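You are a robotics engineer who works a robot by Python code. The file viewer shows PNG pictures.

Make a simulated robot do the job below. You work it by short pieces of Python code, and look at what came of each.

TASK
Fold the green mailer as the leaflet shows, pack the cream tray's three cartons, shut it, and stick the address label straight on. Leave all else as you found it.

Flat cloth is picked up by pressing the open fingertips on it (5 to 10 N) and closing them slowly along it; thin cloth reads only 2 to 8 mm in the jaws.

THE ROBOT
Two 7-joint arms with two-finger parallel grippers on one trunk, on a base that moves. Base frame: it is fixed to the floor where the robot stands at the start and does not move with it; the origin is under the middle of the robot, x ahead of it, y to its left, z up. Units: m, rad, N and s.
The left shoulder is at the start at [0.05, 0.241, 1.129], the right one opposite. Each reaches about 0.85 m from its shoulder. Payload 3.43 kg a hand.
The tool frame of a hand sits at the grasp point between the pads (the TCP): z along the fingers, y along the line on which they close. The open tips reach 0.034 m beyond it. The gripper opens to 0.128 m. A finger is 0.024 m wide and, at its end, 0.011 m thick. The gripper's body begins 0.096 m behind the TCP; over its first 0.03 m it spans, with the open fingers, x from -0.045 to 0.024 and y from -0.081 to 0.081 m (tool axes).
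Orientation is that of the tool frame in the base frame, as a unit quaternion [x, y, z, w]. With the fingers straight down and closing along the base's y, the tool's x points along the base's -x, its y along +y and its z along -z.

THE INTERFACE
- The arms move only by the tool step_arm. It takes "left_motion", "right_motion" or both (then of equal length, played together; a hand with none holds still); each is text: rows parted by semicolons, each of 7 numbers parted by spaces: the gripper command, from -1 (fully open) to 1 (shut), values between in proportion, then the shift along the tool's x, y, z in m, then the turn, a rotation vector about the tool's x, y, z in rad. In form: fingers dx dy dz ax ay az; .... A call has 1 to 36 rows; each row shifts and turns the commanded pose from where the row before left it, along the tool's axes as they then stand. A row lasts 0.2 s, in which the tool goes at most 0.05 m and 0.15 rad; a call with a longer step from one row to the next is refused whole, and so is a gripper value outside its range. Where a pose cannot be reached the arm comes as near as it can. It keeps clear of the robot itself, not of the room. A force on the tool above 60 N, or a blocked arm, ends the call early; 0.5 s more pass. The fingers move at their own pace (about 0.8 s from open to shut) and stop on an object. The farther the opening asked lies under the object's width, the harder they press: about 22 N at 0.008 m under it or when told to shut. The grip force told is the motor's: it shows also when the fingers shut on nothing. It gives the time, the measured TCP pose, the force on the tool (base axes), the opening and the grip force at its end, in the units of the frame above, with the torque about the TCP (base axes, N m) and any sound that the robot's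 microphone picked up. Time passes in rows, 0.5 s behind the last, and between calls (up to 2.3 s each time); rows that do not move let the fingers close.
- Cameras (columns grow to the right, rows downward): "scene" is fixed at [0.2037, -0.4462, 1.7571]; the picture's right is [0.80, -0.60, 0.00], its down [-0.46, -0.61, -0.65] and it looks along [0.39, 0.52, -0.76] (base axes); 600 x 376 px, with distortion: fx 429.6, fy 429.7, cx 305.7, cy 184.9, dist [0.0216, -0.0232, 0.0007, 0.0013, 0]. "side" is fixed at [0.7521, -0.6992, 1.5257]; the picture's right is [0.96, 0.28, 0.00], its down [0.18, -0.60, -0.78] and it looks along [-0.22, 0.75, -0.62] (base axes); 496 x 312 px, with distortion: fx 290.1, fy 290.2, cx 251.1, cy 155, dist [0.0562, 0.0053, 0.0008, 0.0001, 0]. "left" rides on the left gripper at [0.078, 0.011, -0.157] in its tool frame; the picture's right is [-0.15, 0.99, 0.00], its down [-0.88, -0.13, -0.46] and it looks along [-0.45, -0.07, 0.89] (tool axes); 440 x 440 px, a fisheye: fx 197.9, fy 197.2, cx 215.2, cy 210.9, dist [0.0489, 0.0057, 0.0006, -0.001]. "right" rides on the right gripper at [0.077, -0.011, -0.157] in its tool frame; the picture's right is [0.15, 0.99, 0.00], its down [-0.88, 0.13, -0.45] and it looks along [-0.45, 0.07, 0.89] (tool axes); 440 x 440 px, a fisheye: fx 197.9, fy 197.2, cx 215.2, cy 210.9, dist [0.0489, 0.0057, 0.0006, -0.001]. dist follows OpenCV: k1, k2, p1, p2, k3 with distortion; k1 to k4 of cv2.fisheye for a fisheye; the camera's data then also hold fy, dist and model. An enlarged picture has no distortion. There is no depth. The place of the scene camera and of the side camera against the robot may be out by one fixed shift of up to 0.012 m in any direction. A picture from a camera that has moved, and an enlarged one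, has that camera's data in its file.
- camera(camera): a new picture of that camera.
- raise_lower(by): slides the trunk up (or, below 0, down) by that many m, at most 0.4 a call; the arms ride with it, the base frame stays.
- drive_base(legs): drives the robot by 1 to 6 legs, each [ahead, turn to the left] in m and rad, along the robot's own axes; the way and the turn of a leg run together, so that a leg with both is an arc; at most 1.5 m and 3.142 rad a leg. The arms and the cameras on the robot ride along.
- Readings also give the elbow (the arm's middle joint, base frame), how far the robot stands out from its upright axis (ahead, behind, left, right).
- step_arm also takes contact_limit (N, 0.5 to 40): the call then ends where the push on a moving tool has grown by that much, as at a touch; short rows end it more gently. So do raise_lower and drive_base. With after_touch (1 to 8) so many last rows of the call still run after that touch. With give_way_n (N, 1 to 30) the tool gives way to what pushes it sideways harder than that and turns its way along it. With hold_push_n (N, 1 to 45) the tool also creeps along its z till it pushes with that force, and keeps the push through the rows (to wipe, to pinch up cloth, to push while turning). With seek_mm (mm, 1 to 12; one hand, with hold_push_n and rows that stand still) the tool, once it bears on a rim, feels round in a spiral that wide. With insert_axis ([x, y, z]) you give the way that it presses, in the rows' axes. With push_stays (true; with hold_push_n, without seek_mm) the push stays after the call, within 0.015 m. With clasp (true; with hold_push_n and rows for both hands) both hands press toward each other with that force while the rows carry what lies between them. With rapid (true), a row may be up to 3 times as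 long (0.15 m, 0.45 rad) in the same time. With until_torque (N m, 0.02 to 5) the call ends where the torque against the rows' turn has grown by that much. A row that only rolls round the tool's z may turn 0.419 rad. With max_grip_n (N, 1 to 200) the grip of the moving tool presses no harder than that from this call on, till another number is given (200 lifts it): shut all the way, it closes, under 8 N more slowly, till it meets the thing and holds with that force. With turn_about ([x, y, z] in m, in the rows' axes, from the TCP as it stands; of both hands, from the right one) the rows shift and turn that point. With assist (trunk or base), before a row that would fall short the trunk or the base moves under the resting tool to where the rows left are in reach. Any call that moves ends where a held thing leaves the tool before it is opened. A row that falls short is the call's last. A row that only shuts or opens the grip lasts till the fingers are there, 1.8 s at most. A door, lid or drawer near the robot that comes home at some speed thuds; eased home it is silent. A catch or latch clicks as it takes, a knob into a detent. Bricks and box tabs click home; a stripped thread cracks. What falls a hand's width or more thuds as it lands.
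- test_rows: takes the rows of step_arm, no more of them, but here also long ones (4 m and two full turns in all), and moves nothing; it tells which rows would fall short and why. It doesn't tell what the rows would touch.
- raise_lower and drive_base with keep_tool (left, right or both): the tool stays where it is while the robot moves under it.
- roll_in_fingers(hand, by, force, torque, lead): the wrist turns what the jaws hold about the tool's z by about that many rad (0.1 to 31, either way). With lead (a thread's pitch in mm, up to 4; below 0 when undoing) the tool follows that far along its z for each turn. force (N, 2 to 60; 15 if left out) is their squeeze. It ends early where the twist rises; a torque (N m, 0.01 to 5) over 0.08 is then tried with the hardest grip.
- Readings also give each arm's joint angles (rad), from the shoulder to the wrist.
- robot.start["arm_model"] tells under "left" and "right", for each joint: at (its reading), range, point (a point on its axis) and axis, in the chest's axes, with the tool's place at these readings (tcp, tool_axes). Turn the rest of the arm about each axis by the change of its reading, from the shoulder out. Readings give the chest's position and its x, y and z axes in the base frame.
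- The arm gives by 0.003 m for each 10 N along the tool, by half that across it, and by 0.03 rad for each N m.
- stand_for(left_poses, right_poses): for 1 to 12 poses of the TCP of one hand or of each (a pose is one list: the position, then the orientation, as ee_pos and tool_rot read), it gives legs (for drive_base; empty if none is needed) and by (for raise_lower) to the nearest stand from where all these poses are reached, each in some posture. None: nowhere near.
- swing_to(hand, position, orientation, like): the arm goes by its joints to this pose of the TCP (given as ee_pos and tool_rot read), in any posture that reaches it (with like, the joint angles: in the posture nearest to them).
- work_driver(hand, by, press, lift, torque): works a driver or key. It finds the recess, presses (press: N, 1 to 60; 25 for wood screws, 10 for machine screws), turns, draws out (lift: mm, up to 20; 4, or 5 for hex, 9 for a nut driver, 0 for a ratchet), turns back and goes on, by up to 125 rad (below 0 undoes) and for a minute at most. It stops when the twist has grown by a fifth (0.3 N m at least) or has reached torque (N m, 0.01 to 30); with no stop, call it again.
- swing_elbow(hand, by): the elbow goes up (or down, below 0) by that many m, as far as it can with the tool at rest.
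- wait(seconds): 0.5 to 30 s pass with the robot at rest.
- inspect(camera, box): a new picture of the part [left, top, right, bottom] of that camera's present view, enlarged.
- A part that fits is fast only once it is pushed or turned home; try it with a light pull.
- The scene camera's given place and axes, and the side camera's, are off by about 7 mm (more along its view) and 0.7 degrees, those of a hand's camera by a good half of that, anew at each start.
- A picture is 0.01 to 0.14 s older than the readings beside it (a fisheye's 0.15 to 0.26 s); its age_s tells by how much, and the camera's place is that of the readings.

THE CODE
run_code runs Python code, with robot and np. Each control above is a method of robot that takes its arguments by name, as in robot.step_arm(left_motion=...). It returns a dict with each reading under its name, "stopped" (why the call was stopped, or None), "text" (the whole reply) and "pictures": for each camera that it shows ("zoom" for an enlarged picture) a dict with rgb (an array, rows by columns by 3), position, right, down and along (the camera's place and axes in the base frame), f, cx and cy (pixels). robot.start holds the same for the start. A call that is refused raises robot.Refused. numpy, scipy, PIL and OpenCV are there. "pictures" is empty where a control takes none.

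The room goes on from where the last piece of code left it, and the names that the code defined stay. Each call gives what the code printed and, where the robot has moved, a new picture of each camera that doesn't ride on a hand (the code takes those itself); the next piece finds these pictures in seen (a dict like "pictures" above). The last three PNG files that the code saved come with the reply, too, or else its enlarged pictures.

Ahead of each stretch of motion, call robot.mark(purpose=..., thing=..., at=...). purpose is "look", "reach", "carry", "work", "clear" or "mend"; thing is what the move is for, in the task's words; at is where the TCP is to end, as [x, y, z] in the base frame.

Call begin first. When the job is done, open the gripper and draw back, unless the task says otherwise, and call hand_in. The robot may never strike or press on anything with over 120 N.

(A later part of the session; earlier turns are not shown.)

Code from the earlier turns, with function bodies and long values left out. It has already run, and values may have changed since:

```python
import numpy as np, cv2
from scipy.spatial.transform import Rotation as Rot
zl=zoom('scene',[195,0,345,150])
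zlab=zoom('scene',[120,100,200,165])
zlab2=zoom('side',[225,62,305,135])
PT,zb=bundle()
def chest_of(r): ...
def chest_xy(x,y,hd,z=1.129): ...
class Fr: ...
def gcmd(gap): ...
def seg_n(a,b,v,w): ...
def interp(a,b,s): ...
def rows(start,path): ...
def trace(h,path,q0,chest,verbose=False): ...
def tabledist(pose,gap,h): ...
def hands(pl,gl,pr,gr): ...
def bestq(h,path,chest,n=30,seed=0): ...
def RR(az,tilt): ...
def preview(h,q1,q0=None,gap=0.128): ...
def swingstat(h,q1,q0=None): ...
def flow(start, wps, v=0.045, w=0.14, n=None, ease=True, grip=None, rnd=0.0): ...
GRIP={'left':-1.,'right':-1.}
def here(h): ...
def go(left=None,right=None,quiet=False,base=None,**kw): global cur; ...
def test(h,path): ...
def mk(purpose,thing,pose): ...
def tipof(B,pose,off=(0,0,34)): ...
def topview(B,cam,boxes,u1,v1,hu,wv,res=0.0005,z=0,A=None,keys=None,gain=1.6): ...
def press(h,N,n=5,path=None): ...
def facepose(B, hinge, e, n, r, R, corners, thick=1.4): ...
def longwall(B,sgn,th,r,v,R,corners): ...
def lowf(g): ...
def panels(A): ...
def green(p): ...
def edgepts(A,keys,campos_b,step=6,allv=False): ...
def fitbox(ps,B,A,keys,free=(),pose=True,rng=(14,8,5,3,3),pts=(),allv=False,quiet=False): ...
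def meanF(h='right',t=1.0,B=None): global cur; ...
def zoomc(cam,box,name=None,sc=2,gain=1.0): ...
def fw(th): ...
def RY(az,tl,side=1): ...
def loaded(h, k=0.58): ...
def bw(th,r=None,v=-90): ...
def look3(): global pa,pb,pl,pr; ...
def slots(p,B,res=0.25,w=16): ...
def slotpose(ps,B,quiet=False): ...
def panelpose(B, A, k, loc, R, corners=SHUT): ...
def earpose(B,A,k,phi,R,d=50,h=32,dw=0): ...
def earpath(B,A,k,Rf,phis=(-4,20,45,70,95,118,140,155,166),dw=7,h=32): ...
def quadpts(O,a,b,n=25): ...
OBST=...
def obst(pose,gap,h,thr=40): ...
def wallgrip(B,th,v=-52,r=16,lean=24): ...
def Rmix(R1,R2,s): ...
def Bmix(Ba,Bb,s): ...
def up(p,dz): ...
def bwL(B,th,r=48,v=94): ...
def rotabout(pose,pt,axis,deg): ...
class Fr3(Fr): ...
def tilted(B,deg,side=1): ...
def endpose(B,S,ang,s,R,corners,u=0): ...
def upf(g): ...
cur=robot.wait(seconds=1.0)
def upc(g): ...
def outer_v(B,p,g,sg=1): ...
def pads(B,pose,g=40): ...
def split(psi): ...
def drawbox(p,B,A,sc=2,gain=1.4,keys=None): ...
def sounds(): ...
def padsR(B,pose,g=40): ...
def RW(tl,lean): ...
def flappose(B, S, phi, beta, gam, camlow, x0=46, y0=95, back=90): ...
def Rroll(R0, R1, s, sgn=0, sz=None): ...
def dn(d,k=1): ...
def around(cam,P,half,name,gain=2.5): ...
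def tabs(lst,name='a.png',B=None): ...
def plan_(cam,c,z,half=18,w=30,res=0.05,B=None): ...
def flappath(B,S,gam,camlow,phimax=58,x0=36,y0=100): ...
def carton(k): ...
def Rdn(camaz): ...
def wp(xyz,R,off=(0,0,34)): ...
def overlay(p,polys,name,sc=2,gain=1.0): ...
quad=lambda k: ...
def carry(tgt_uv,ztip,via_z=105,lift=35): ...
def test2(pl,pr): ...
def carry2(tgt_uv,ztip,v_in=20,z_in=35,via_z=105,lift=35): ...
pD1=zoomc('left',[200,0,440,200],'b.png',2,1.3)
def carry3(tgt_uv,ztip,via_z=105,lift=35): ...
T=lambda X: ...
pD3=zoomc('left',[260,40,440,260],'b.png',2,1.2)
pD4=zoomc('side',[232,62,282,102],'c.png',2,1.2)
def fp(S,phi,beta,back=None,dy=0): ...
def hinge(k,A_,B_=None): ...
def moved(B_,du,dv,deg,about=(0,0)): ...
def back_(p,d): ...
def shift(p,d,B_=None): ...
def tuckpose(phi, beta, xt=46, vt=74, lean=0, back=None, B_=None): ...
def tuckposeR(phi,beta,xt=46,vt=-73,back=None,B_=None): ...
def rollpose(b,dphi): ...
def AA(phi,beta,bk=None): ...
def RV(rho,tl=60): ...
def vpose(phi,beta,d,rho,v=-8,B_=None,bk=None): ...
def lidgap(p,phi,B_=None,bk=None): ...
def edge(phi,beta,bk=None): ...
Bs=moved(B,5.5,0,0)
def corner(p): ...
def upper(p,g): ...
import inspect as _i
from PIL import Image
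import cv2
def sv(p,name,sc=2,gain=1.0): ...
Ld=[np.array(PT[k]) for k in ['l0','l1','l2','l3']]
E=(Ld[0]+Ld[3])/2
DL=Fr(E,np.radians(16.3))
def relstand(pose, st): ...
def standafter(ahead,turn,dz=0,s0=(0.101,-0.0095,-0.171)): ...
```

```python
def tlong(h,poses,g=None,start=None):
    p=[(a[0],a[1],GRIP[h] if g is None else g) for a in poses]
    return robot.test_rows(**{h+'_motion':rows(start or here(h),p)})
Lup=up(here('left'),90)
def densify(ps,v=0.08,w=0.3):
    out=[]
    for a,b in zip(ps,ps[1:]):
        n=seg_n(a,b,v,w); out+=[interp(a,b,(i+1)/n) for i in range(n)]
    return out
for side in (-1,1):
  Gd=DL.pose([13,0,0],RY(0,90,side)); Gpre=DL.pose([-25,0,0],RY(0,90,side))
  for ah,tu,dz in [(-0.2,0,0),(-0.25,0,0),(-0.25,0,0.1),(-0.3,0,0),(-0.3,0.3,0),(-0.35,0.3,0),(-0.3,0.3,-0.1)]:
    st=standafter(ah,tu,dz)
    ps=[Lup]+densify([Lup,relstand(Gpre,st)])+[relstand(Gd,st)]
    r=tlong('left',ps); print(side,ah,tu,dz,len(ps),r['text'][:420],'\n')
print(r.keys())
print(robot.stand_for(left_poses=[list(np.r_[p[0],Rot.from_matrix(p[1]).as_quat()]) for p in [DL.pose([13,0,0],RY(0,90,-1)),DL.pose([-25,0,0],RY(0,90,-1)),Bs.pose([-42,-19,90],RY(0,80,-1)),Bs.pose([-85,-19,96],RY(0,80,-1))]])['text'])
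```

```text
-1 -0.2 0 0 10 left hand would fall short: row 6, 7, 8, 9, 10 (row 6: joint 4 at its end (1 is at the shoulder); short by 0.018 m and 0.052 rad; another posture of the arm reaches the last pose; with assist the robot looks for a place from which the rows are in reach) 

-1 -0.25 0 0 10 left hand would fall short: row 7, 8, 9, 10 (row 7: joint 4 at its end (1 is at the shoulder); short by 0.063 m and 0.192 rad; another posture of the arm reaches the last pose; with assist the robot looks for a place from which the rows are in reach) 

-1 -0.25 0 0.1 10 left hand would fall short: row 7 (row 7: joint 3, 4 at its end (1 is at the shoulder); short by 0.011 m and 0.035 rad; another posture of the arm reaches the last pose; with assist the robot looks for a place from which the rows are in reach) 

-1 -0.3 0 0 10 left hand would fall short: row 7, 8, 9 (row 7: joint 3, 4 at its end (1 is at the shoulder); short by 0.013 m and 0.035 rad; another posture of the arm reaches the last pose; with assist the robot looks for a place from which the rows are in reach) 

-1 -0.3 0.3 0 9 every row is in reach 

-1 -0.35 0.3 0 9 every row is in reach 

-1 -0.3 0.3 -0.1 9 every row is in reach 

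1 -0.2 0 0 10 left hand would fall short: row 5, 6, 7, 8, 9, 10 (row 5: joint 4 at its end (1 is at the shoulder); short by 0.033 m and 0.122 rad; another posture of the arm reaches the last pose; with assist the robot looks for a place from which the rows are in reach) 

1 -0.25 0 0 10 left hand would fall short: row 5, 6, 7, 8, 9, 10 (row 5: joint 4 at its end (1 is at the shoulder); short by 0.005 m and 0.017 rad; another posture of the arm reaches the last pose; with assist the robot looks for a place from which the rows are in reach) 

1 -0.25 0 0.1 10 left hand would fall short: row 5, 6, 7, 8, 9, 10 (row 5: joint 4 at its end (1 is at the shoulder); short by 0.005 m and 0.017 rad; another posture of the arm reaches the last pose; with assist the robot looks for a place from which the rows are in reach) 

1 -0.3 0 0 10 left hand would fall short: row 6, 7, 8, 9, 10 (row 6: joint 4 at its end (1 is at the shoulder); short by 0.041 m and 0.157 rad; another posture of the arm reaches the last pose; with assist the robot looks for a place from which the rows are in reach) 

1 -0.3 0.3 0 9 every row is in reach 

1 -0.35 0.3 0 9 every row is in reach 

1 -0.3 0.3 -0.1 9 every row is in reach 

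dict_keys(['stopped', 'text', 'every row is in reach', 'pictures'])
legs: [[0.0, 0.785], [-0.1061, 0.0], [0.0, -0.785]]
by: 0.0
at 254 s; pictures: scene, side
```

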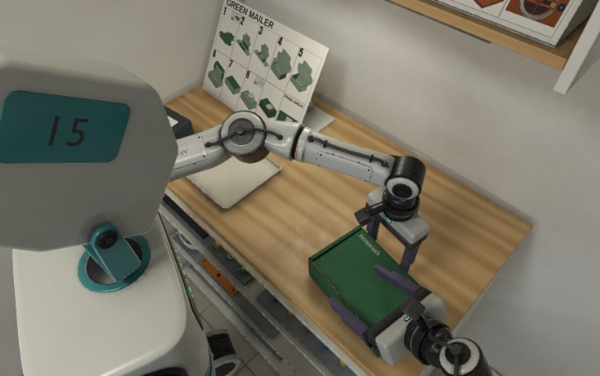

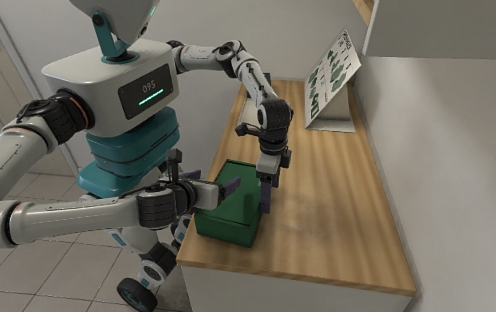

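```python
side=-1
Gd=DL.pose([13,0,0],RY(0,90,side)); Gpre=DL.pose([-25,0,0],RY(0,90,side))
Pb=Bs.pose([-42,-19,90],RY(0,80,side)); Pr=Bs.pose([-85,-19,96],RY(0,80,side))
out=[]
for x in (-0.05,-0.1,-0.15,-0.2,-0.25):
  for y in (0.0,-0.06,-0.12,-0.18):
    for hd in (-0.35,-0.17,0.0,0.2):
      chs=chest_xy(x,y,hd); S=chs[0]+chs[1]@np.array([0.05,0.241,0]) if isinstance(chs,tuple) else None
      wd_=lambda p: np.linalg.norm(p[0]-0.236*p[1][:,2]-S)
      out.append((x,y,hd,round(wd_(Gpre),3),round(wd_(Gd),3),round(wd_(Pb),3),round(wd_(Pr),3)))
for o in out:
    if o[3]>0.33 and o[5]<0.52: print(o)
print(chest_xy(0,0,0))
```

```text
(-0.05, -0.12, -0.35, np.float64(0.379), np.float64(0.388), np.float64(0.349), np.float64(0.327))
(-0.05, -0.12, -0.17, np.float64(0.361), np.float64(0.374), np.float64(0.385), np.float64(0.361))
(-0.05, -0.12, 0.0, np.float64(0.355), np.float64(0.372), np.float64(0.417), np.float64(0.391))
(-0.05, -0.12, 0.2, np.float64(0.362), np.float64(0.383), np.float64(0.452), np.float64(0.423))
(-0.05, -0.18, -0.35, np.float64(0.433), np.float64(0.443), np.float64(0.302), np.float64(0.277))
(-0.05, -0.18, -0.17, np.float64(0.415), np.float64(0.428), np.float64(0.34), np.float64(0.313))
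(-0.05, -0.18, 0.0, np.float64(0.408), np.float64(0.424), np.float64(0.374), np.float64(0.345))
(-0.05, -0.18, 0.2, np.float64(0.413), np.float64(0.433), np.float64(0.412), np.float64(0.38))
(-0.1, -0.12, -0.35, np.float64(0.379), np.float64(0.393), np.float64(0.376), np.float64(0.35))
(-0.1, -0.12, -0.17, np.float64(0.367), np.float64(0.385), np.float64(0.415), np.float64(0.387))
(-0.1, -0.12, 0.0, np.float64(0.367), np.float64(0.388), np.float64(0.449), np.float64(0.42))
(-0.1, -0.12, 0.2, np.float64(0.38), np.float64(0.404), np.float64(0.487), np.float64(0.455))
(-0.1, -0.18, -0.35, np.float64(0.433), np.float64(0.447), np.float64(0.333), np.float64(0.304))
(-0.1, -0.18, -0.17, np.float64(0.42), np.float64(0.437), np.float64(0.373), np.float64(0.342))
(-0.1, -0.18, 0.0, np.float64(0.418), np.float64(0.438), np.float64(0.409), np.float64(0.377))
(-0.1, -0.18, 0.2, np.float64(0.429), np.float64(0.452), np.float64(0.449), np.float64(0.415))
(-0.15, -0.06, -0.35, np.float64(0.335), np.float64(0.354), np.float64(0.451), np.float64(0.425))
(-0.15, -0.06, -0.17, np.float64(0.331), np.float64(0.354), np.float64(0.49), np.float64(0.463))
(-0.15, -0.12, -0.35, np.float64(0.386), np.float64(0.404), np.float64(0.407), np.float64(0.378))
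(-0.15, -0.12, -0.17, np.float64(0.38), np.float64(0.401), np.float64(0.448), np.float64(0.417))
(-0.15, -0.12, 0.0, np.float64(0.384), np.float64(0.409), np.float64(0.484), np.float64(0.452))
(-0.15, -0.18, -0.35, np.float64(0.44), np.float64(0.457), np.float64(0.368), np.float64(0.335))
(-0.15, -0.18, -0.17, np.float64(0.431), np.float64(0.451), np.float64(0.409), np.float64(0.376))
(-0.15, -0.18, 0.0, np.float64(0.433), np.float64(0.457), np.float64(0.447), np.float64(0.413))
(-0.15, -0.18, 0.2, np.float64(0.449), np.float64(0.476), np.float64(0.489), np.float64(0.453))
(-0.2, -0.06, -0.35, np.float64(0.35), np.float64(0.374), np.float64(0.483), np.float64(0.453))
(-0.2, -0.12, -0.35, np.float64(0.4), np.float64(0.421), np.float64(0.442), np.float64(0.41))
(-0.2, -0.12, -0.17, np.float64(0.398), np.float64(0.423), np.float64(0.484), np.float64(0.451))
(-0.2, -0.18, -0.35, np.float64(0.451), np.float64(0.472), np.float64(0.406), np.float64(0.371))
(-0.2, -0.18, -0.17, np.float64(0.447), np.float64(0.471), np.float64(0.449), np.float64(0.413))
(-0.2, -0.18, 0.0, np.float64(0.454), np.float64(0.48), np.float64(0.488), np.float64(0.451))
(-0.25, -0.06, -0.35, np.float64(0.372), np.float64(0.398), np.float64(0.517), np.float64(0.486))
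(-0.25, -0.12, -0.35, np.float64(0.418), np.float64(0.443), np.float64(0.48), np.float64(0.445))
(-0.25, -0.18, -0.35, np.float64(0.468), np.float64(0.492), np.float64(0.447), np.float64(0.41))
(-0.25, -0.18, -0.17, np.float64(0.468), np.float64(0.495), np.float64(0.49), np.float64(0.453))
(array([0.   , 0.   , 1.129]), array([[1., 0., 0.],
       [0., 1., 0.],
       [0., 0., 1.]]))
at 254 s; pictures: none, as the robot has not moved
```

```python
def legs(ls,s0=(0.101,-0.0095,-0.171)):
    s=s0
    for a,t in ls: s=standafter(a,t,0,s[:3])
    return s
def ride(pose,sa,sb):
    Rz=Rot.from_euler('z',sb[2]-sa[2]).as_matrix()
    return (Rz@(pose[0]-np.array([sa[0],sa[1],0]))+np.array([sb[0],sb[1],0]),Rz@pose[1])
S_0=(0.101,-0.0095,-0.171,0)
Gout=DL.pose([-25,0,45],RY(0,85,side))
for l1_,l2_ in [([(-0.25,0.75)],[(0.05,-0.75)]),([(-0.07,0.6),(-0.16,0)],[(0.03,-0.58)]),([(-0.07,0.55),(-0.2,0)],[(0.06,-0.5)]),([(-0.28,0.6)],[(0.08,-0.6)])]:
    S1=legs(l1_); S2=legs(l2_,S1[:3]); print('S1',np.round(S1,3),'S2',np.round(S2,3))
    La=ride(Lup,S_0,S1)
    p1_=densify([La,Gpre,Gd,Gout]); 
    c1_=chest_xy(*S1[:3]); c2_=chest_xy(*S2[:3])
    t0=trace('left',densify([here('left'),Lup]),cur['left_joint angles'],chest_of(cur))
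    t1=trace('left',p1_,t0[-1][0],c1_)
    Lb_=ride(Gout,S1,S2); p2_=densify([Lb_,up(Pb,25),Pb,Pr])
    t2=trace('left',p2_,t1[-1][0],c2_)
    print(' to disp err',round(max(x[1] for x in t1),4),'marg',round(min(x[3].min() for x in t1),2),'q',t1[-2][0].round(2),'elbow',t1[-2][2][3].round(2))
    print(' rode to',Lb_[0].round(3))
    print(' to box err',round(max(x[1] for x in t2),4),'marg',round(min(x[3].min() for x in t2),2),'q',t2[-2][0].round(2),'elbow',t2[-2][2][3].round(2))
    ps=[Lup]+[relstand(p,S1) for p in p1_]+[relstand(p,S2) for p in p2_]
    print(' ',len(p1_)+1,len(ps),tlong('left',ps)['text'][:400])
    for az,tl in [(30,50),(30,35),(15,45),(45,45)]:
        Rp_=Bs.pose([45,-19,74],RR(az,tl)); 
        t3=trace('right',densify([ride(here('right'),S_0,S2),up(Rp_,40),Rp_]),cur['right_joint angles'],c2_)
        print('  R',az,tl,'err',round(max(x[1] for x in t3),4),'marg',round(min(x[3].min() for x in t3),2),t3[-1][0].round(2),hands(Pb,0.0,Rp_,0.03))
```

```text
S1 [-0.138 -0.059  0.579  0.   ] S2 [-0.09  -0.049 -0.171  0.   ]
 to disp err 0.0003 marg 0.13 q [ 1.67  0.76 -2.29  1.6  -0.78 -0.8   1.01] elbow [-0.14  0.47  1.14]
 rode to [0.595 0.066 1.004]
 to box err 0.0001 marg 0.19 q [ 1.64 -0.11 -2.    1.55  0.34 -1.69  0.46] elbow [0.29 0.08 1.14]
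  11 17 left hand would fall short: row 16, 17 (row 16: the arm would meet the other arm; short by 0.012 m and 0.0 rad; the last pose is in reach with the trunk moved by -0.05 m; with assist the robot looks for a place from which the rows are in reach)
  R 30 50 err 0.0002 marg 0.21 [ 2.02  0.31 -2.36  1.33 -0.97  0.26  0.03] (np.float64(17.7), 'fing-')
  R 30 35 err 0.0 marg 0.36 [ 1.96  0.19 -2.21  1.01 -0.89  0.74 -0.09] (np.float64(34.4), 'fing-')
  R 15 45 err 0.0002 marg 0.14 [ 2.11  0.16 -2.42  1.34 -1.38  0.4   0.78] (np.float64(19.7), 'motor')
  R 45 45 err 0.0 marg 0.54 [ 1.82  0.36 -2.03  1.03 -0.77  0.68 -0.58] (np.float64(26.4), 'fing-')
S1 [-0.113 -0.085  0.429  0.   ] S2 [-0.084 -0.081 -0.151  0.   ]
 to disp err 0.0003 marg 0.11 q [ 1.66  1.14 -2.26  1.75 -0.91 -0.76  0.98] elbow [-0.15  0.47  1.13]
 rode to [0.565 0.184 1.004]
 to box err 0.0001 marg 0.13 q [ 1.59 -0.02 -1.94  1.67  0.24 -1.74  0.42] elbow [0.3  0.08 1.13]
  11 18 every row is in reach
  R 30 50 err 0.0003 marg 0.15 [ 2.07  0.27 -2.41  1.39 -1.14  0.21  0.3 ] (np.float64(17.7), 'fing-')
  R 30 35 err 0.0 marg 0.32 [ 1.99  0.17 -2.24  1.08 -0.91  0.7   0.02] (np.float64(34.4), 'fing-')
  R 15 45 err 0.0003 marg 0.11 [ 2.13  0.13 -2.43  1.38 -1.48  0.41  0.95] (np.float64(19.7), 'motor')
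  R 45 45 err 0.0 marg 0.49 [ 1.87  0.35 -2.08  1.12 -0.8   0.61 -0.47] (np.float64(26.4), 'fing-')
S1 [-0.154 -0.091  0.379  0.   ] S2 [-0.095 -0.083 -0.121  0.   ]
 to disp err 0.0003 marg 0.12 q [ 1.65  1.09 -2.25  1.66 -0.88 -0.75  1.01] elbow [-0.15  0.46  1.13]
 rode to [0.569 0.218 1.004]
 to box err 0.0001 marg 0.19 q [ 1.6  -0.04 -1.95  1.62  0.24 -1.68  0.41] elbow [0.29 0.08 1.13]
  11 19 every row is in reach
  R 30 50 err 0.0003 marg 0.16 [ 2.06  0.29 -2.41  1.37 -1.13  0.23  0.27] (np.float64(17.7), 'fing-')
  R 30 35 err 0.0 marg 0.33 [ 1.98  0.19 -2.24  1.05 -0.92  0.71  0.01] (np.float64(34.4), 'fing-')
  R 15 45 err 0.0003 marg 0.09 [ 2.12  0.15 -2.43  1.36 -1.47  0.42  0.93] (np.float64(19.7), 'motor')
  R 45 45 err 0.0 marg 0.49 [ 1.86  0.36 -2.08  1.1  -0.8   0.62 -0.48] (np.float64(26.4), 'fing-')
S1 [-0.173 -0.045  0.429  0.   ] S2 [-0.094 -0.035 -0.171  0.   ]
 to disp err 0.0003 marg 0.12 q [ 1.67  0.91 -2.28  1.68 -0.72 -0.85  0.92] elbow [-0.14  0.49  1.14]
 rode to [0.586 0.15  1.004]
 to box err 0.0001 marg 0.2 q [ 1.59 -0.13 -1.95  1.48  0.29 -1.68  0.4 ] elbow [0.29 0.08 1.13]
  11 18 left hand would fall short: row 17, 18 (row 17: the arm would meet the other arm; short by 0.02 m and 0.0 rad; the last pose is in reach with the trunk moved by -0.05 m; with assist the robot looks for a place from which the rows are in reach)
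  R 30 50 err 0.0001 marg 0.25 [ 2.    0.35 -2.32  1.3  -0.95  0.29 -0.04] (np.float64(17.7), 'fing-')
  R 30 35 err 0.0 marg 0.37 [ 1.94  0.21 -2.19  0.98 -0.88  0.76 -0.13] (np.float64(34.4), 'fing-')
  R 15 45 err 0.0002 marg 0.17 [ 2.08  0.2  -2.4   1.32 -1.37  0.41  0.72] (np.float64(19.7), 'motor')
  R 45 45 err 0.0 marg 0.56 [ 1.81  0.37 -2.01  0.99 -0.75  0.71 -0.63] (np.float64(26.4), 'fing-')
at 254 s; pictures: scene, side
```

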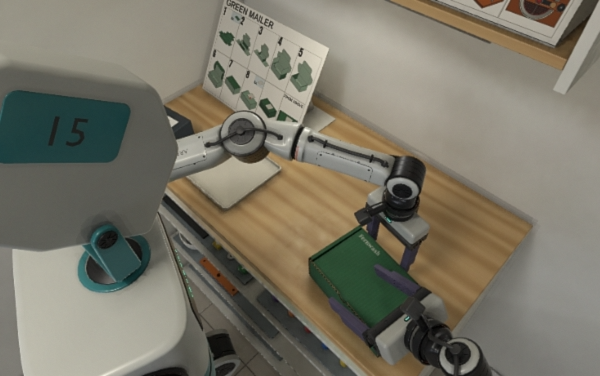

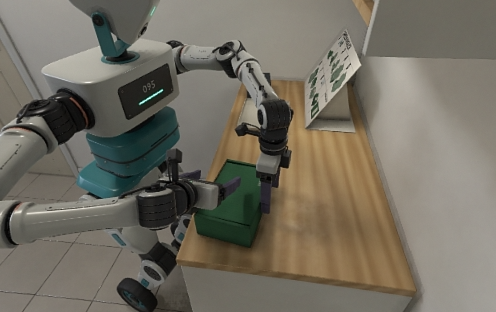

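```python
L0_=here('left')
Lup=shift(up(L0_,85),(4,0,0),Bs)
pth=flow(L0_,[shift(up(L0_,12),(4,0,0),Bs),Lup],v=0.035,rnd=0.006)
print([tipof(Bs,p).tolist() for p in pth])
mk('clear','green mailer',Lup)
go(left=pth)
S1=legs([(-0.09,0.55),(-0.17,0)]); print(S1)
mk('reach','address label',ride(Lup,S_0,S1))
cur=robot.drive_base(legs=[[-0.09,0.55],[-0.17,0]]); print(cur['text'])
```

```text
[[89.1, 31.7, 58.5], [89.1, 31.7, 87.1], [89.1, 31.7, 115.6]]
t 255.2 stopped: None
left [0.6475, -0.1507, 1.0332] [0.007, 1.0, 0.0, 0.002] F [-0.4, 0.0, 0.0] T [0.0, 0.02, 0.05] gap 0.0902 0.0 q [1.92, -0.28, -1.92, 0.47, 2.11, -1.68, 0.88]
left joints allow a turn about the tool's z of: [3.84, -1.396] | chest [0.1014, -0.0085, 1.1288]
left err mm [-0.7 -1.9  0.9] deg [0. 0. 0.]
(np.float64(-0.14532569679815455), np.float64(-0.08162439351570155), 0.379, 0)
time_s: 258.5
left_ee_pos: [0.3955, 0.0843, 1.0319]
left_tool_rot: [-0.27, 0.963, 0.002, 0.002]
left_force: [0.1, 0.2, 0.2]
left_wrist_torque: [0.0, -0.03, -0.02]
left_finger_gap: 0.0902
left_grasp_force: 0.0
left_joint angles: [1.925, -0.279, -1.915, 0.471, 2.11, -1.682, 0.887]
left_elbow: [0.11, 0.167, 1.2232]
right_ee_pos: [0.309, -0.0435, 1.0073]
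right_tool_rot: [0.416, 0.759, 0.271, -0.421]
right_force: [-0.6, -0.2, -0.1]
right_wrist_torque: [0.01, 0.03, -0.01]
right_finger_gap: 0.1023
right_grasp_force: 0.0
right_joint angles: [1.691, 1.082, -1.738, 1.754, -0.517, 1.065, -1.412]
right_elbow: [0.2416, -0.4742, 1.1448]
trunk travel left (down, up): [-0.3, 0.101]
robot x, y, heading: [-0.146, -0.0824, 0.382]
stands out: [0.609, 0.28, 0.304, 0.571]
chest position: [-0.1436, -0.083, 1.1281]
chest axes: [[0.928, 0.3726, 0.0004], [-0.3726, 0.928, 0.0], [-0.0004, -0.0001, 1.0]]
at 258 s; pictures: scene, side
```

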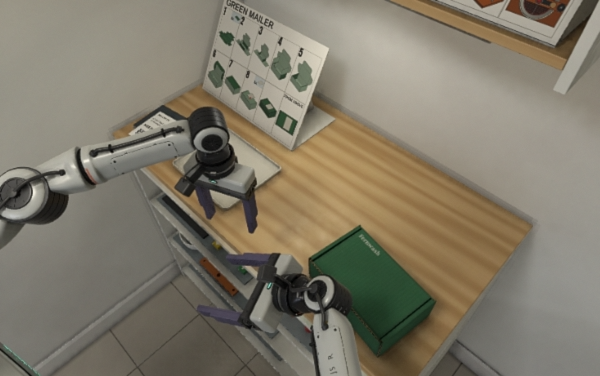

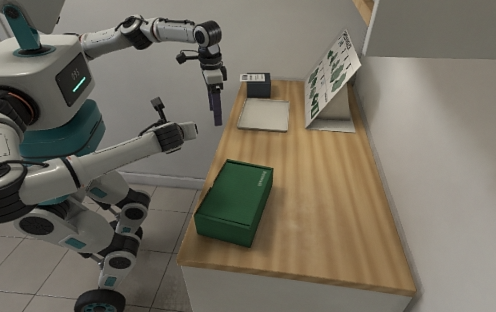

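```python
pS=zoomc('scene',[300,215,445,360],'a.png'); pQ=zoomc('side',[185,150,285,255],'b.png')
A=AA(0,90,89.5)
keys=['front','back','outL','outR','lid','stripL','stripR']
drawbox(pS,Bs,A,2,1.4,keys).save('a.png'); drawbox(pQ,Bs,A,2,1.4,keys).save('b.png')
pLf=zoomc('scene',[245,90,305,145],'c.png',2,1.2)
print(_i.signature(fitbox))
```

```text
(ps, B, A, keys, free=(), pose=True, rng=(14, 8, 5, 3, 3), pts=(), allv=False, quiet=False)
at 258 s; pictures: a.png, b.png, c.png
```

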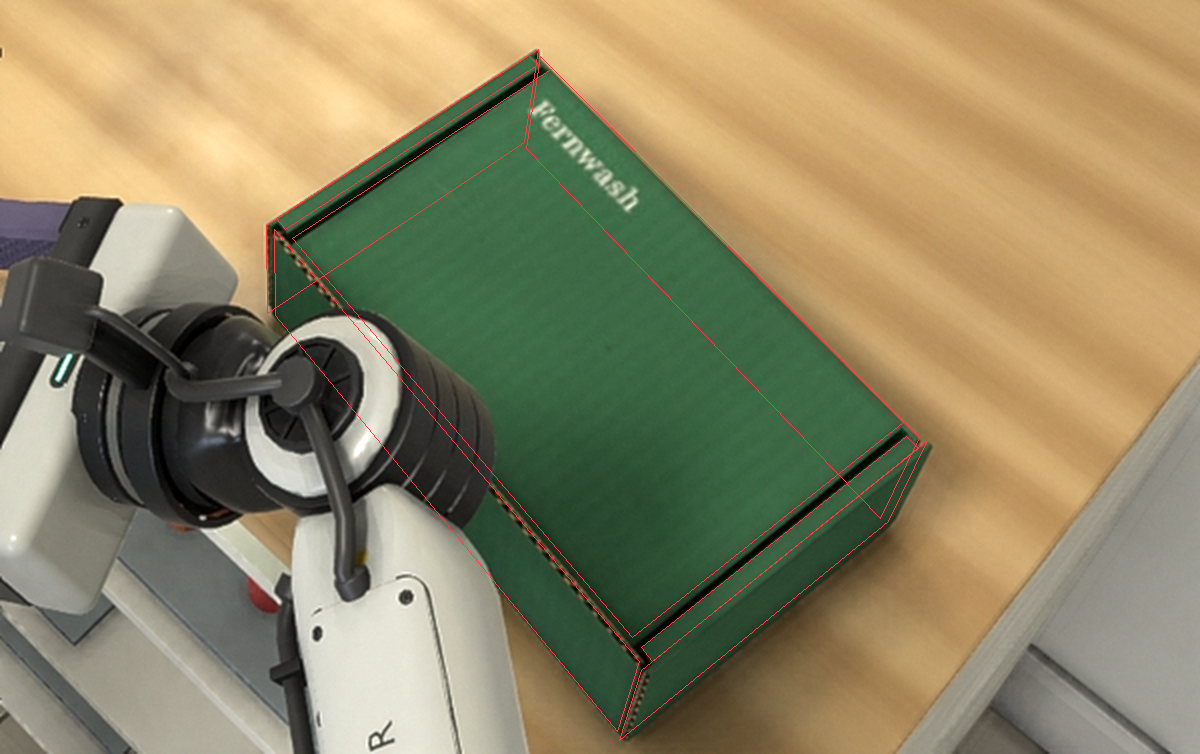

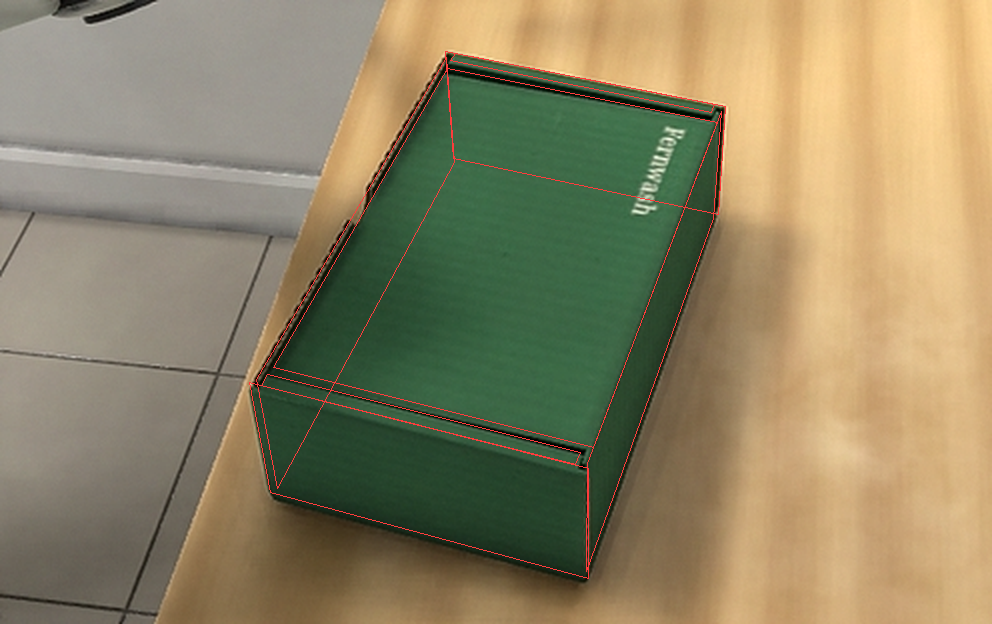

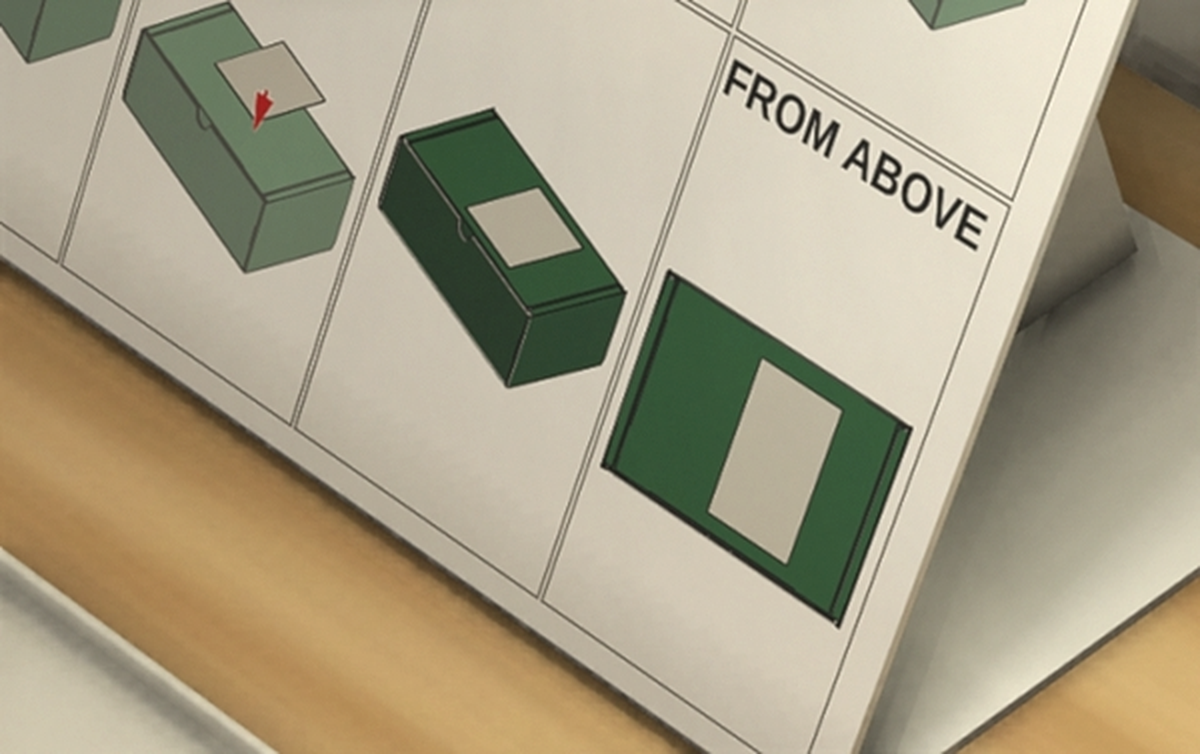

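```python
Hh=cv2.getPerspectiveTransform(np.float32([(669,269),(912,428),(840,627),(601,466)]),np.float32([(73.3,114.3),(73.3,-114.3),(-73.3,-114.3),(-73.3,114.3)]))
lc=cv2.perspectiveTransform(np.float32([[(762,358),(842,409),(787,565),(708,511)]]),Hh)[0]; print(lc.round(1),lc.mean(0).round(1))
pQ2=zoomc('side',[232,62,282,102],None)
overlay(pQ2,[np.array(Ld)],'a.png')
Gd=DL.pose([13,0,0],RY(0,90,-1)); Gpre=DL.pose([-22,0,0],RY(0,90,-1)); Gfar=DL.pose([-60,-10,8],RY(0,88,-1))
G28=gcmd(0.028)
L0_=here('left')
mid=interp(L0_,Gfar,0.5); mid=(mid[0]+np.array([0.0,0,0.02]),mid[1])
pth=flow(L0_,[mid,Gfar,Gpre],v=0.047,w=0.145,grip=G28,rnd=0.03)
print(len(pth)); test('left',pth)
t=trace('left',pth,cur['left_joint angles'],chest_of(cur))
for p,x in zip(pth,t):
    print(p[0].round(3),'tab',tabledist(p,0.03,'left'),obst(p,0.03,'left',60),hands(p,0.05,here('right'),0.102),x[0].round(2),x[2][3].round(2))
print(OBST.keys() if isinstance(OBST,dict) else type(OBST))
```

```text
[[ 56.5  18.2]
 [ 57.4 -56.6]
 [-57.5 -57.2]
 [-56.9  18.3]] [ -0.1 -19.3]
18
left 18 rows: every row is in reach
[0.391 0.096 1.031] tab 115.7 {} (np.float64(68.1), 'tip+') [ 1.95 -0.22 -1.92  0.61  2.08 -1.64  0.9 ] [0.1  0.18 1.23]
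[0.382 0.12  1.029] tab 111.9 {} (np.float64(77.4), 'tip+') [ 2.01 -0.12 -1.95  0.84  2.01 -1.58  0.9 ] [0.09 0.21 1.25]
[0.374 0.145 1.028] tab 108.7 {} (np.float64(89.5), 'tip+') [ 2.06 -0.04 -1.99  1.03  1.94 -1.52  0.9 ] [0.08 0.23 1.27]
[0.365 0.169 1.026] tab 106.0 {} (np.float64(102.2), 'tip+') [ 2.11  0.03 -2.03  1.2   1.86 -1.46  0.9 ] [0.07 0.25 1.28]
[0.356 0.193 1.024] tab 103.9 {} (np.float64(107.6), 'tip+') [ 2.16  0.09 -2.07  1.37  1.76 -1.4   0.9 ] [0.05 0.27 1.29]
[0.347 0.217 1.023] tab 102.2 {} (np.float64(120.2), 'tip+') [ 2.2   0.15 -2.12  1.52  1.65 -1.34  0.91] [0.04 0.28 1.3 ]
[0.338 0.241 1.021] tab 101.1 {} (np.float64(132.9), 'tip+') [ 2.25  0.21 -2.18  1.67  1.53 -1.29  0.92] [0.02 0.3  1.31]
[0.33  0.265 1.019] tab 100.4 {} (np.float64(149.0), 'tip+') [ 2.28  0.26 -2.25  1.8   1.38 -1.25  0.95] [0.01 0.31 1.32]
[0.321 0.289 1.015] tab 97.9 {} (np.float64(169.5), 'tip+') [ 2.29  0.33 -2.3   1.93  1.19 -1.23  0.98] [-0.    0.33  1.32]
[0.312 0.313 1.009] tab 93.7 {} (np.float64(194.8), 'tip+') [ 2.27  0.42 -2.35  2.04  0.96 -1.24  0.99] [-0.02  0.35  1.3 ]
[0.303 0.337 1.002] tab 89.8 {} (np.float64(224.1), 'tip+') [ 2.23  0.54 -2.4   2.12  0.72 -1.27  0.96] [-0.03  0.38  1.28]
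[0.294 0.362 0.996] tab 86.3 {} (np.float64(251.7), 'tip-') [ 2.17  0.68 -2.43  2.18  0.45 -1.29  0.89] [-0.06  0.41  1.26]
[0.286 0.386 0.989] tab 83.3 {} (np.float64(286.9), 'tip-') [ 2.05  0.88 -2.4   2.21  0.18 -1.26  0.75] [-0.09  0.44  1.21]
[0.277 0.41  0.982] tab 80.5 {} (np.float64(327.3), 'tip+') [ 1.97  1.05 -2.39  2.2  -0.08 -1.15  0.65] [-0.14  0.46  1.18]
[0.268 0.434 0.976] tab 77.6 {} (np.float64(364.4), 'tip+') [ 1.87  1.2  -2.36  2.16 -0.34 -0.99  0.6 ] [-0.18  0.47  1.15]
[0.26  0.458 0.969] tab 75.0 {'label': (np.float64(58.9), 'tip-')} (np.float64(399.8), 'tip+') [ 1.77  1.31 -2.31  2.07 -0.62 -0.83  0.67] [-0.21  0.47  1.13]
[0.27  0.481 0.961] tab 61.7 {'label': (np.float64(43.8), 'tip-')} (np.float64(422.0), 'tip+') [ 1.68  1.3  -2.26  1.93 -0.85 -0.76  0.83] [-0.21  0.47  1.13]
[0.288 0.493 0.956] tab 50.8 {'label': (np.float64(26.2), 'tip-')} (np.float64(426.8), 'tip+') [ 1.64  1.23 -2.23  1.83 -0.89 -0.77  0.91] [-0.18  0.47  1.12]
dict_keys(['leaflet', 'tray', 'orange', 'blue', 'yellow', 'label'])
at 258 s; pictures: scene, side, a.png
```

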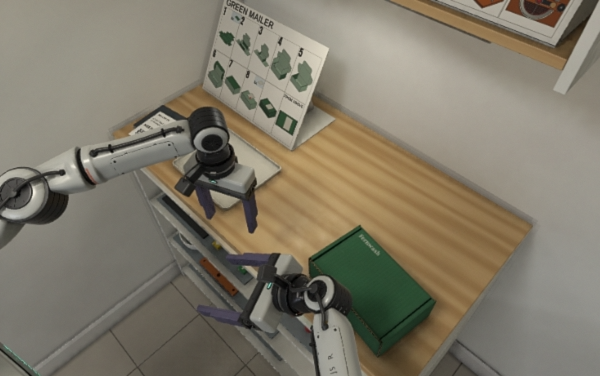

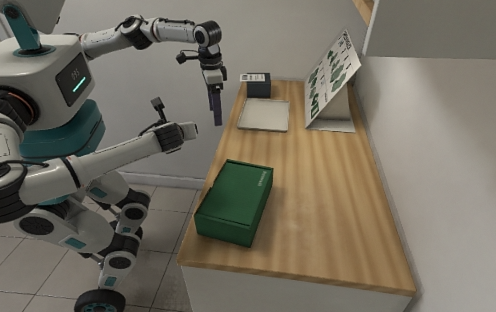

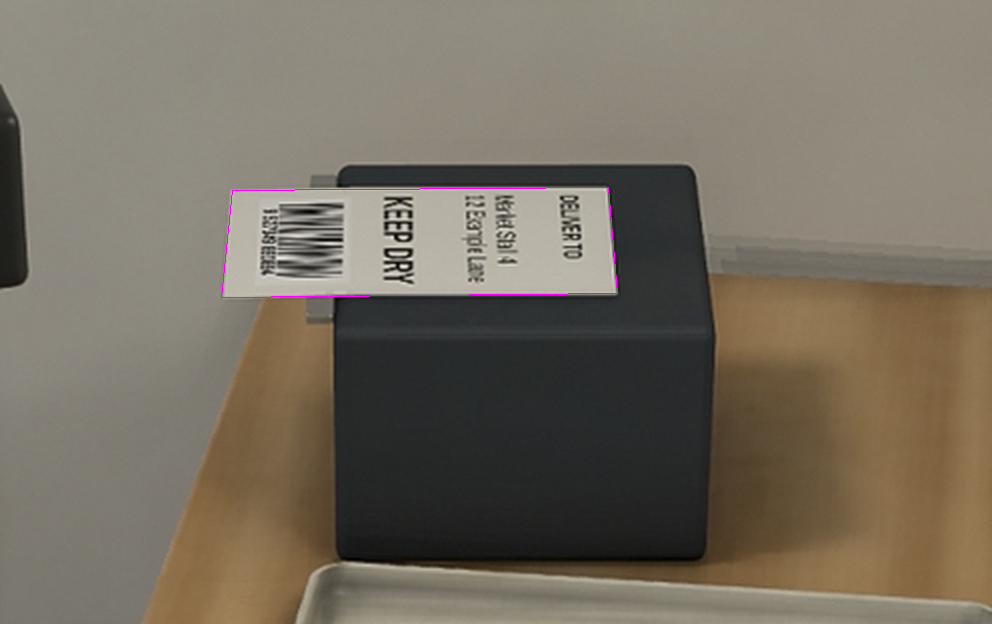

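```python
mk('reach','address label',Gd)
go(left=pth)
pH=zoomc('left',[90,120,350,380],None)
overlay(pH,[np.array(Ld)],'a.png')
pQ2=zoomc('side',[215,55,285,105],'b.png',2,1.2)
pS2=zoomc('scene',[85,90,195,165],'c.png',2,1.2)
print(tipof(DL,here('left')))
```

```text
t 262.6 stopped: None
left [0.2883, 0.4925, 0.9551] [0.423, 0.566, 0.565, 0.426] F [0.1, -0.2, -0.9] T [0.0, -0.01, 0.03] gap 0.0277 0.0 q [1.57, 1.25, -2.15, 1.83, -0.9, -0.75, 0.88]
left joints allow a turn about the tool's z of: [4.014, -2.269] | chest [-0.1438, -0.083, 1.1263]
left err mm [ 0.7 -0.2 -0.9] deg [-0.21 -0.15 -0.09]
[-21.4  -0.4  -0.9]
at 263 s; pictures: scene, side, a.png, b.png, c.png
```

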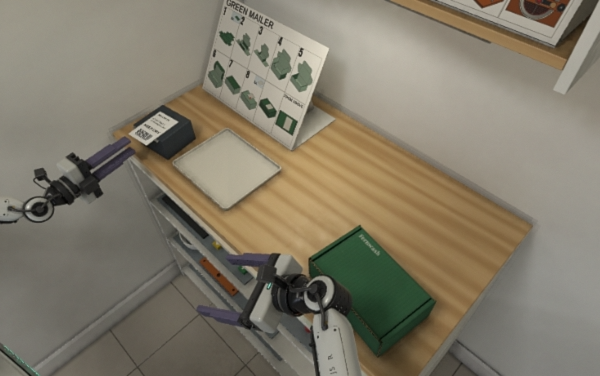

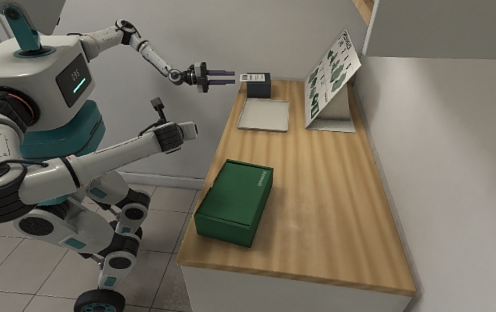

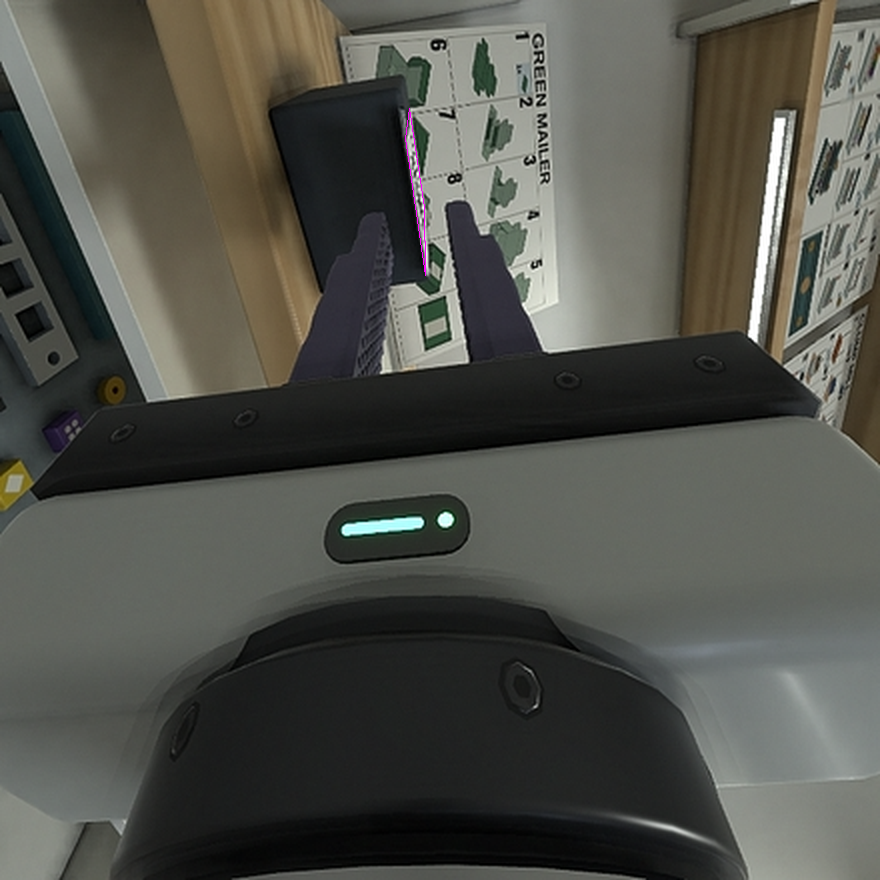

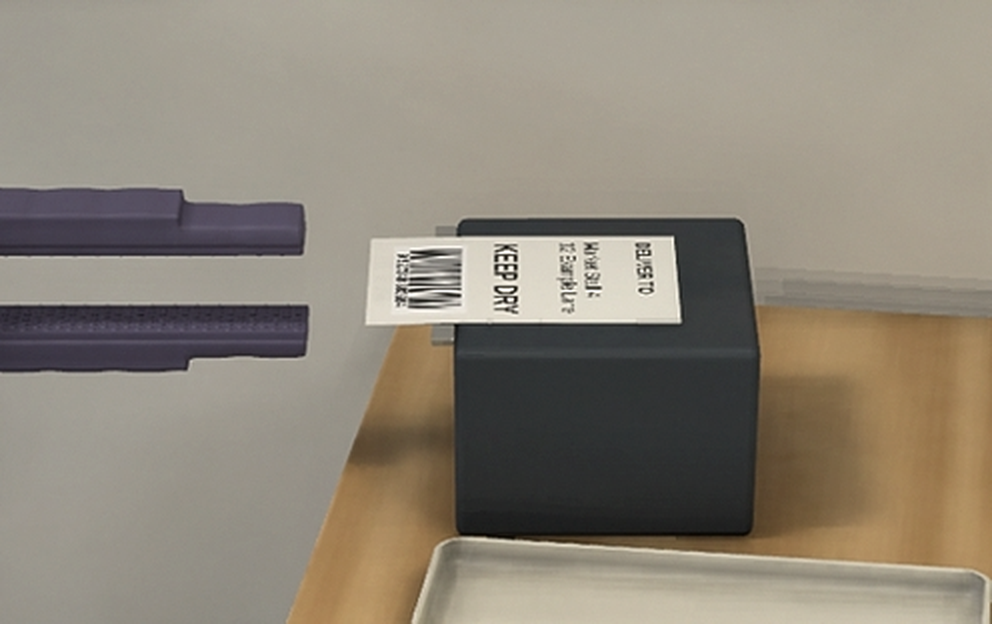

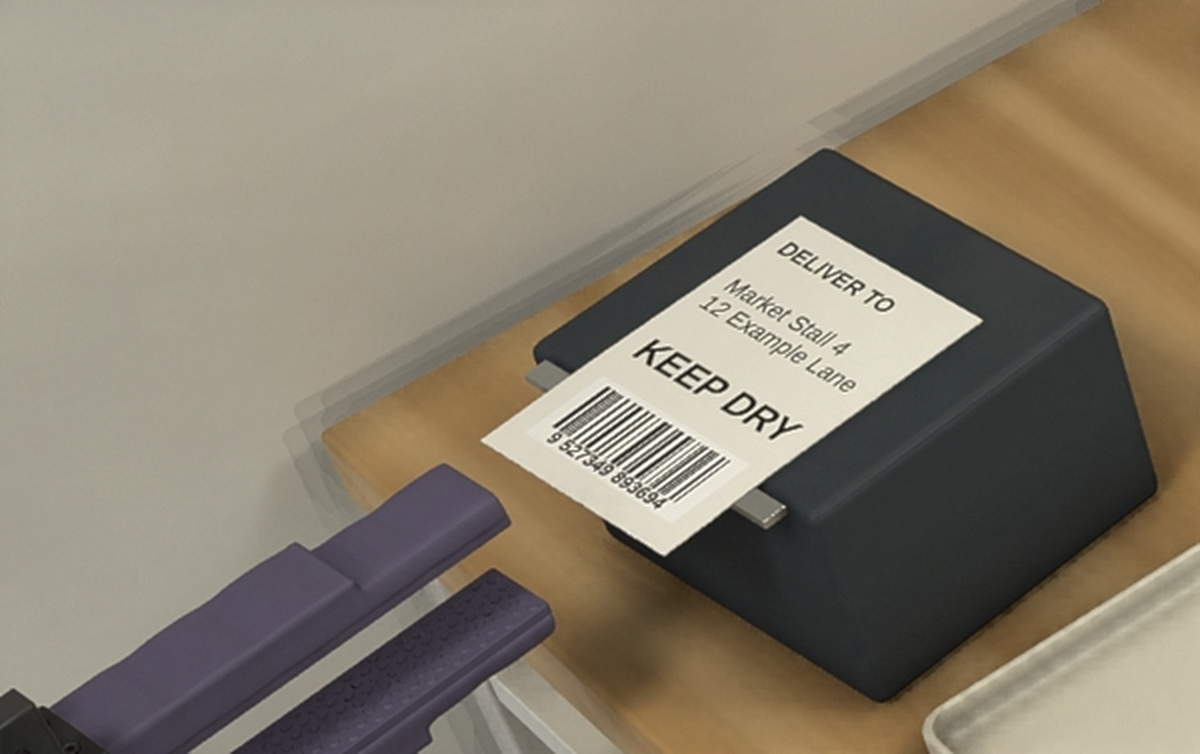

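```python
Gd=DL.pose([14,0,-0.5],RY(0,90,-1))
G8=gcmd(0.014)
pth=flow(here('left'),[Gd],n=3,grip=G8)+[Gd+(1.0,)]
mk('reach','address label',Gd)
go(left=pth)
print(tipof(DL,here('left'))); print(sounds() if False else [ (k,v) for k,v in cur.items() if 'sound' in k])
pQ2=zoomc('side',[215,55,285,105],'b.png',2,1.2)
pS2=zoomc('scene',[85,90,195,165],None); overlay(pS2,[np.array(Ld)],'c.png')
pH=around('left',DL.w([20,0,0]),0.05,'a.png',1.3) if False else zoomc('left',[170,140,260,230],'a.png',2,1.3)
```

```text
t 264.3 stopped: None
left [0.32, 0.5037, 0.9544] [0.424, 0.567, 0.567, 0.422] F [0.3, -0.6, 0.2] T [-0.02, -0.01, -0.03] gap 0.0004 21.3 q [1.56, 1.15, -2.11, 1.71, -0.86, -0.72, 0.9]
left joints allow a turn about the tool's z of: [4.014, -2.269] | chest [-0.1437, -0.083, 1.1263]
left err mm [-2.1  0.9 -1.1] deg [0.1  0.13 0.25]
[12.2  1.6 -1.7]
[]
at 264 s; pictures: scene, side, b.png, c.png, a.png
```

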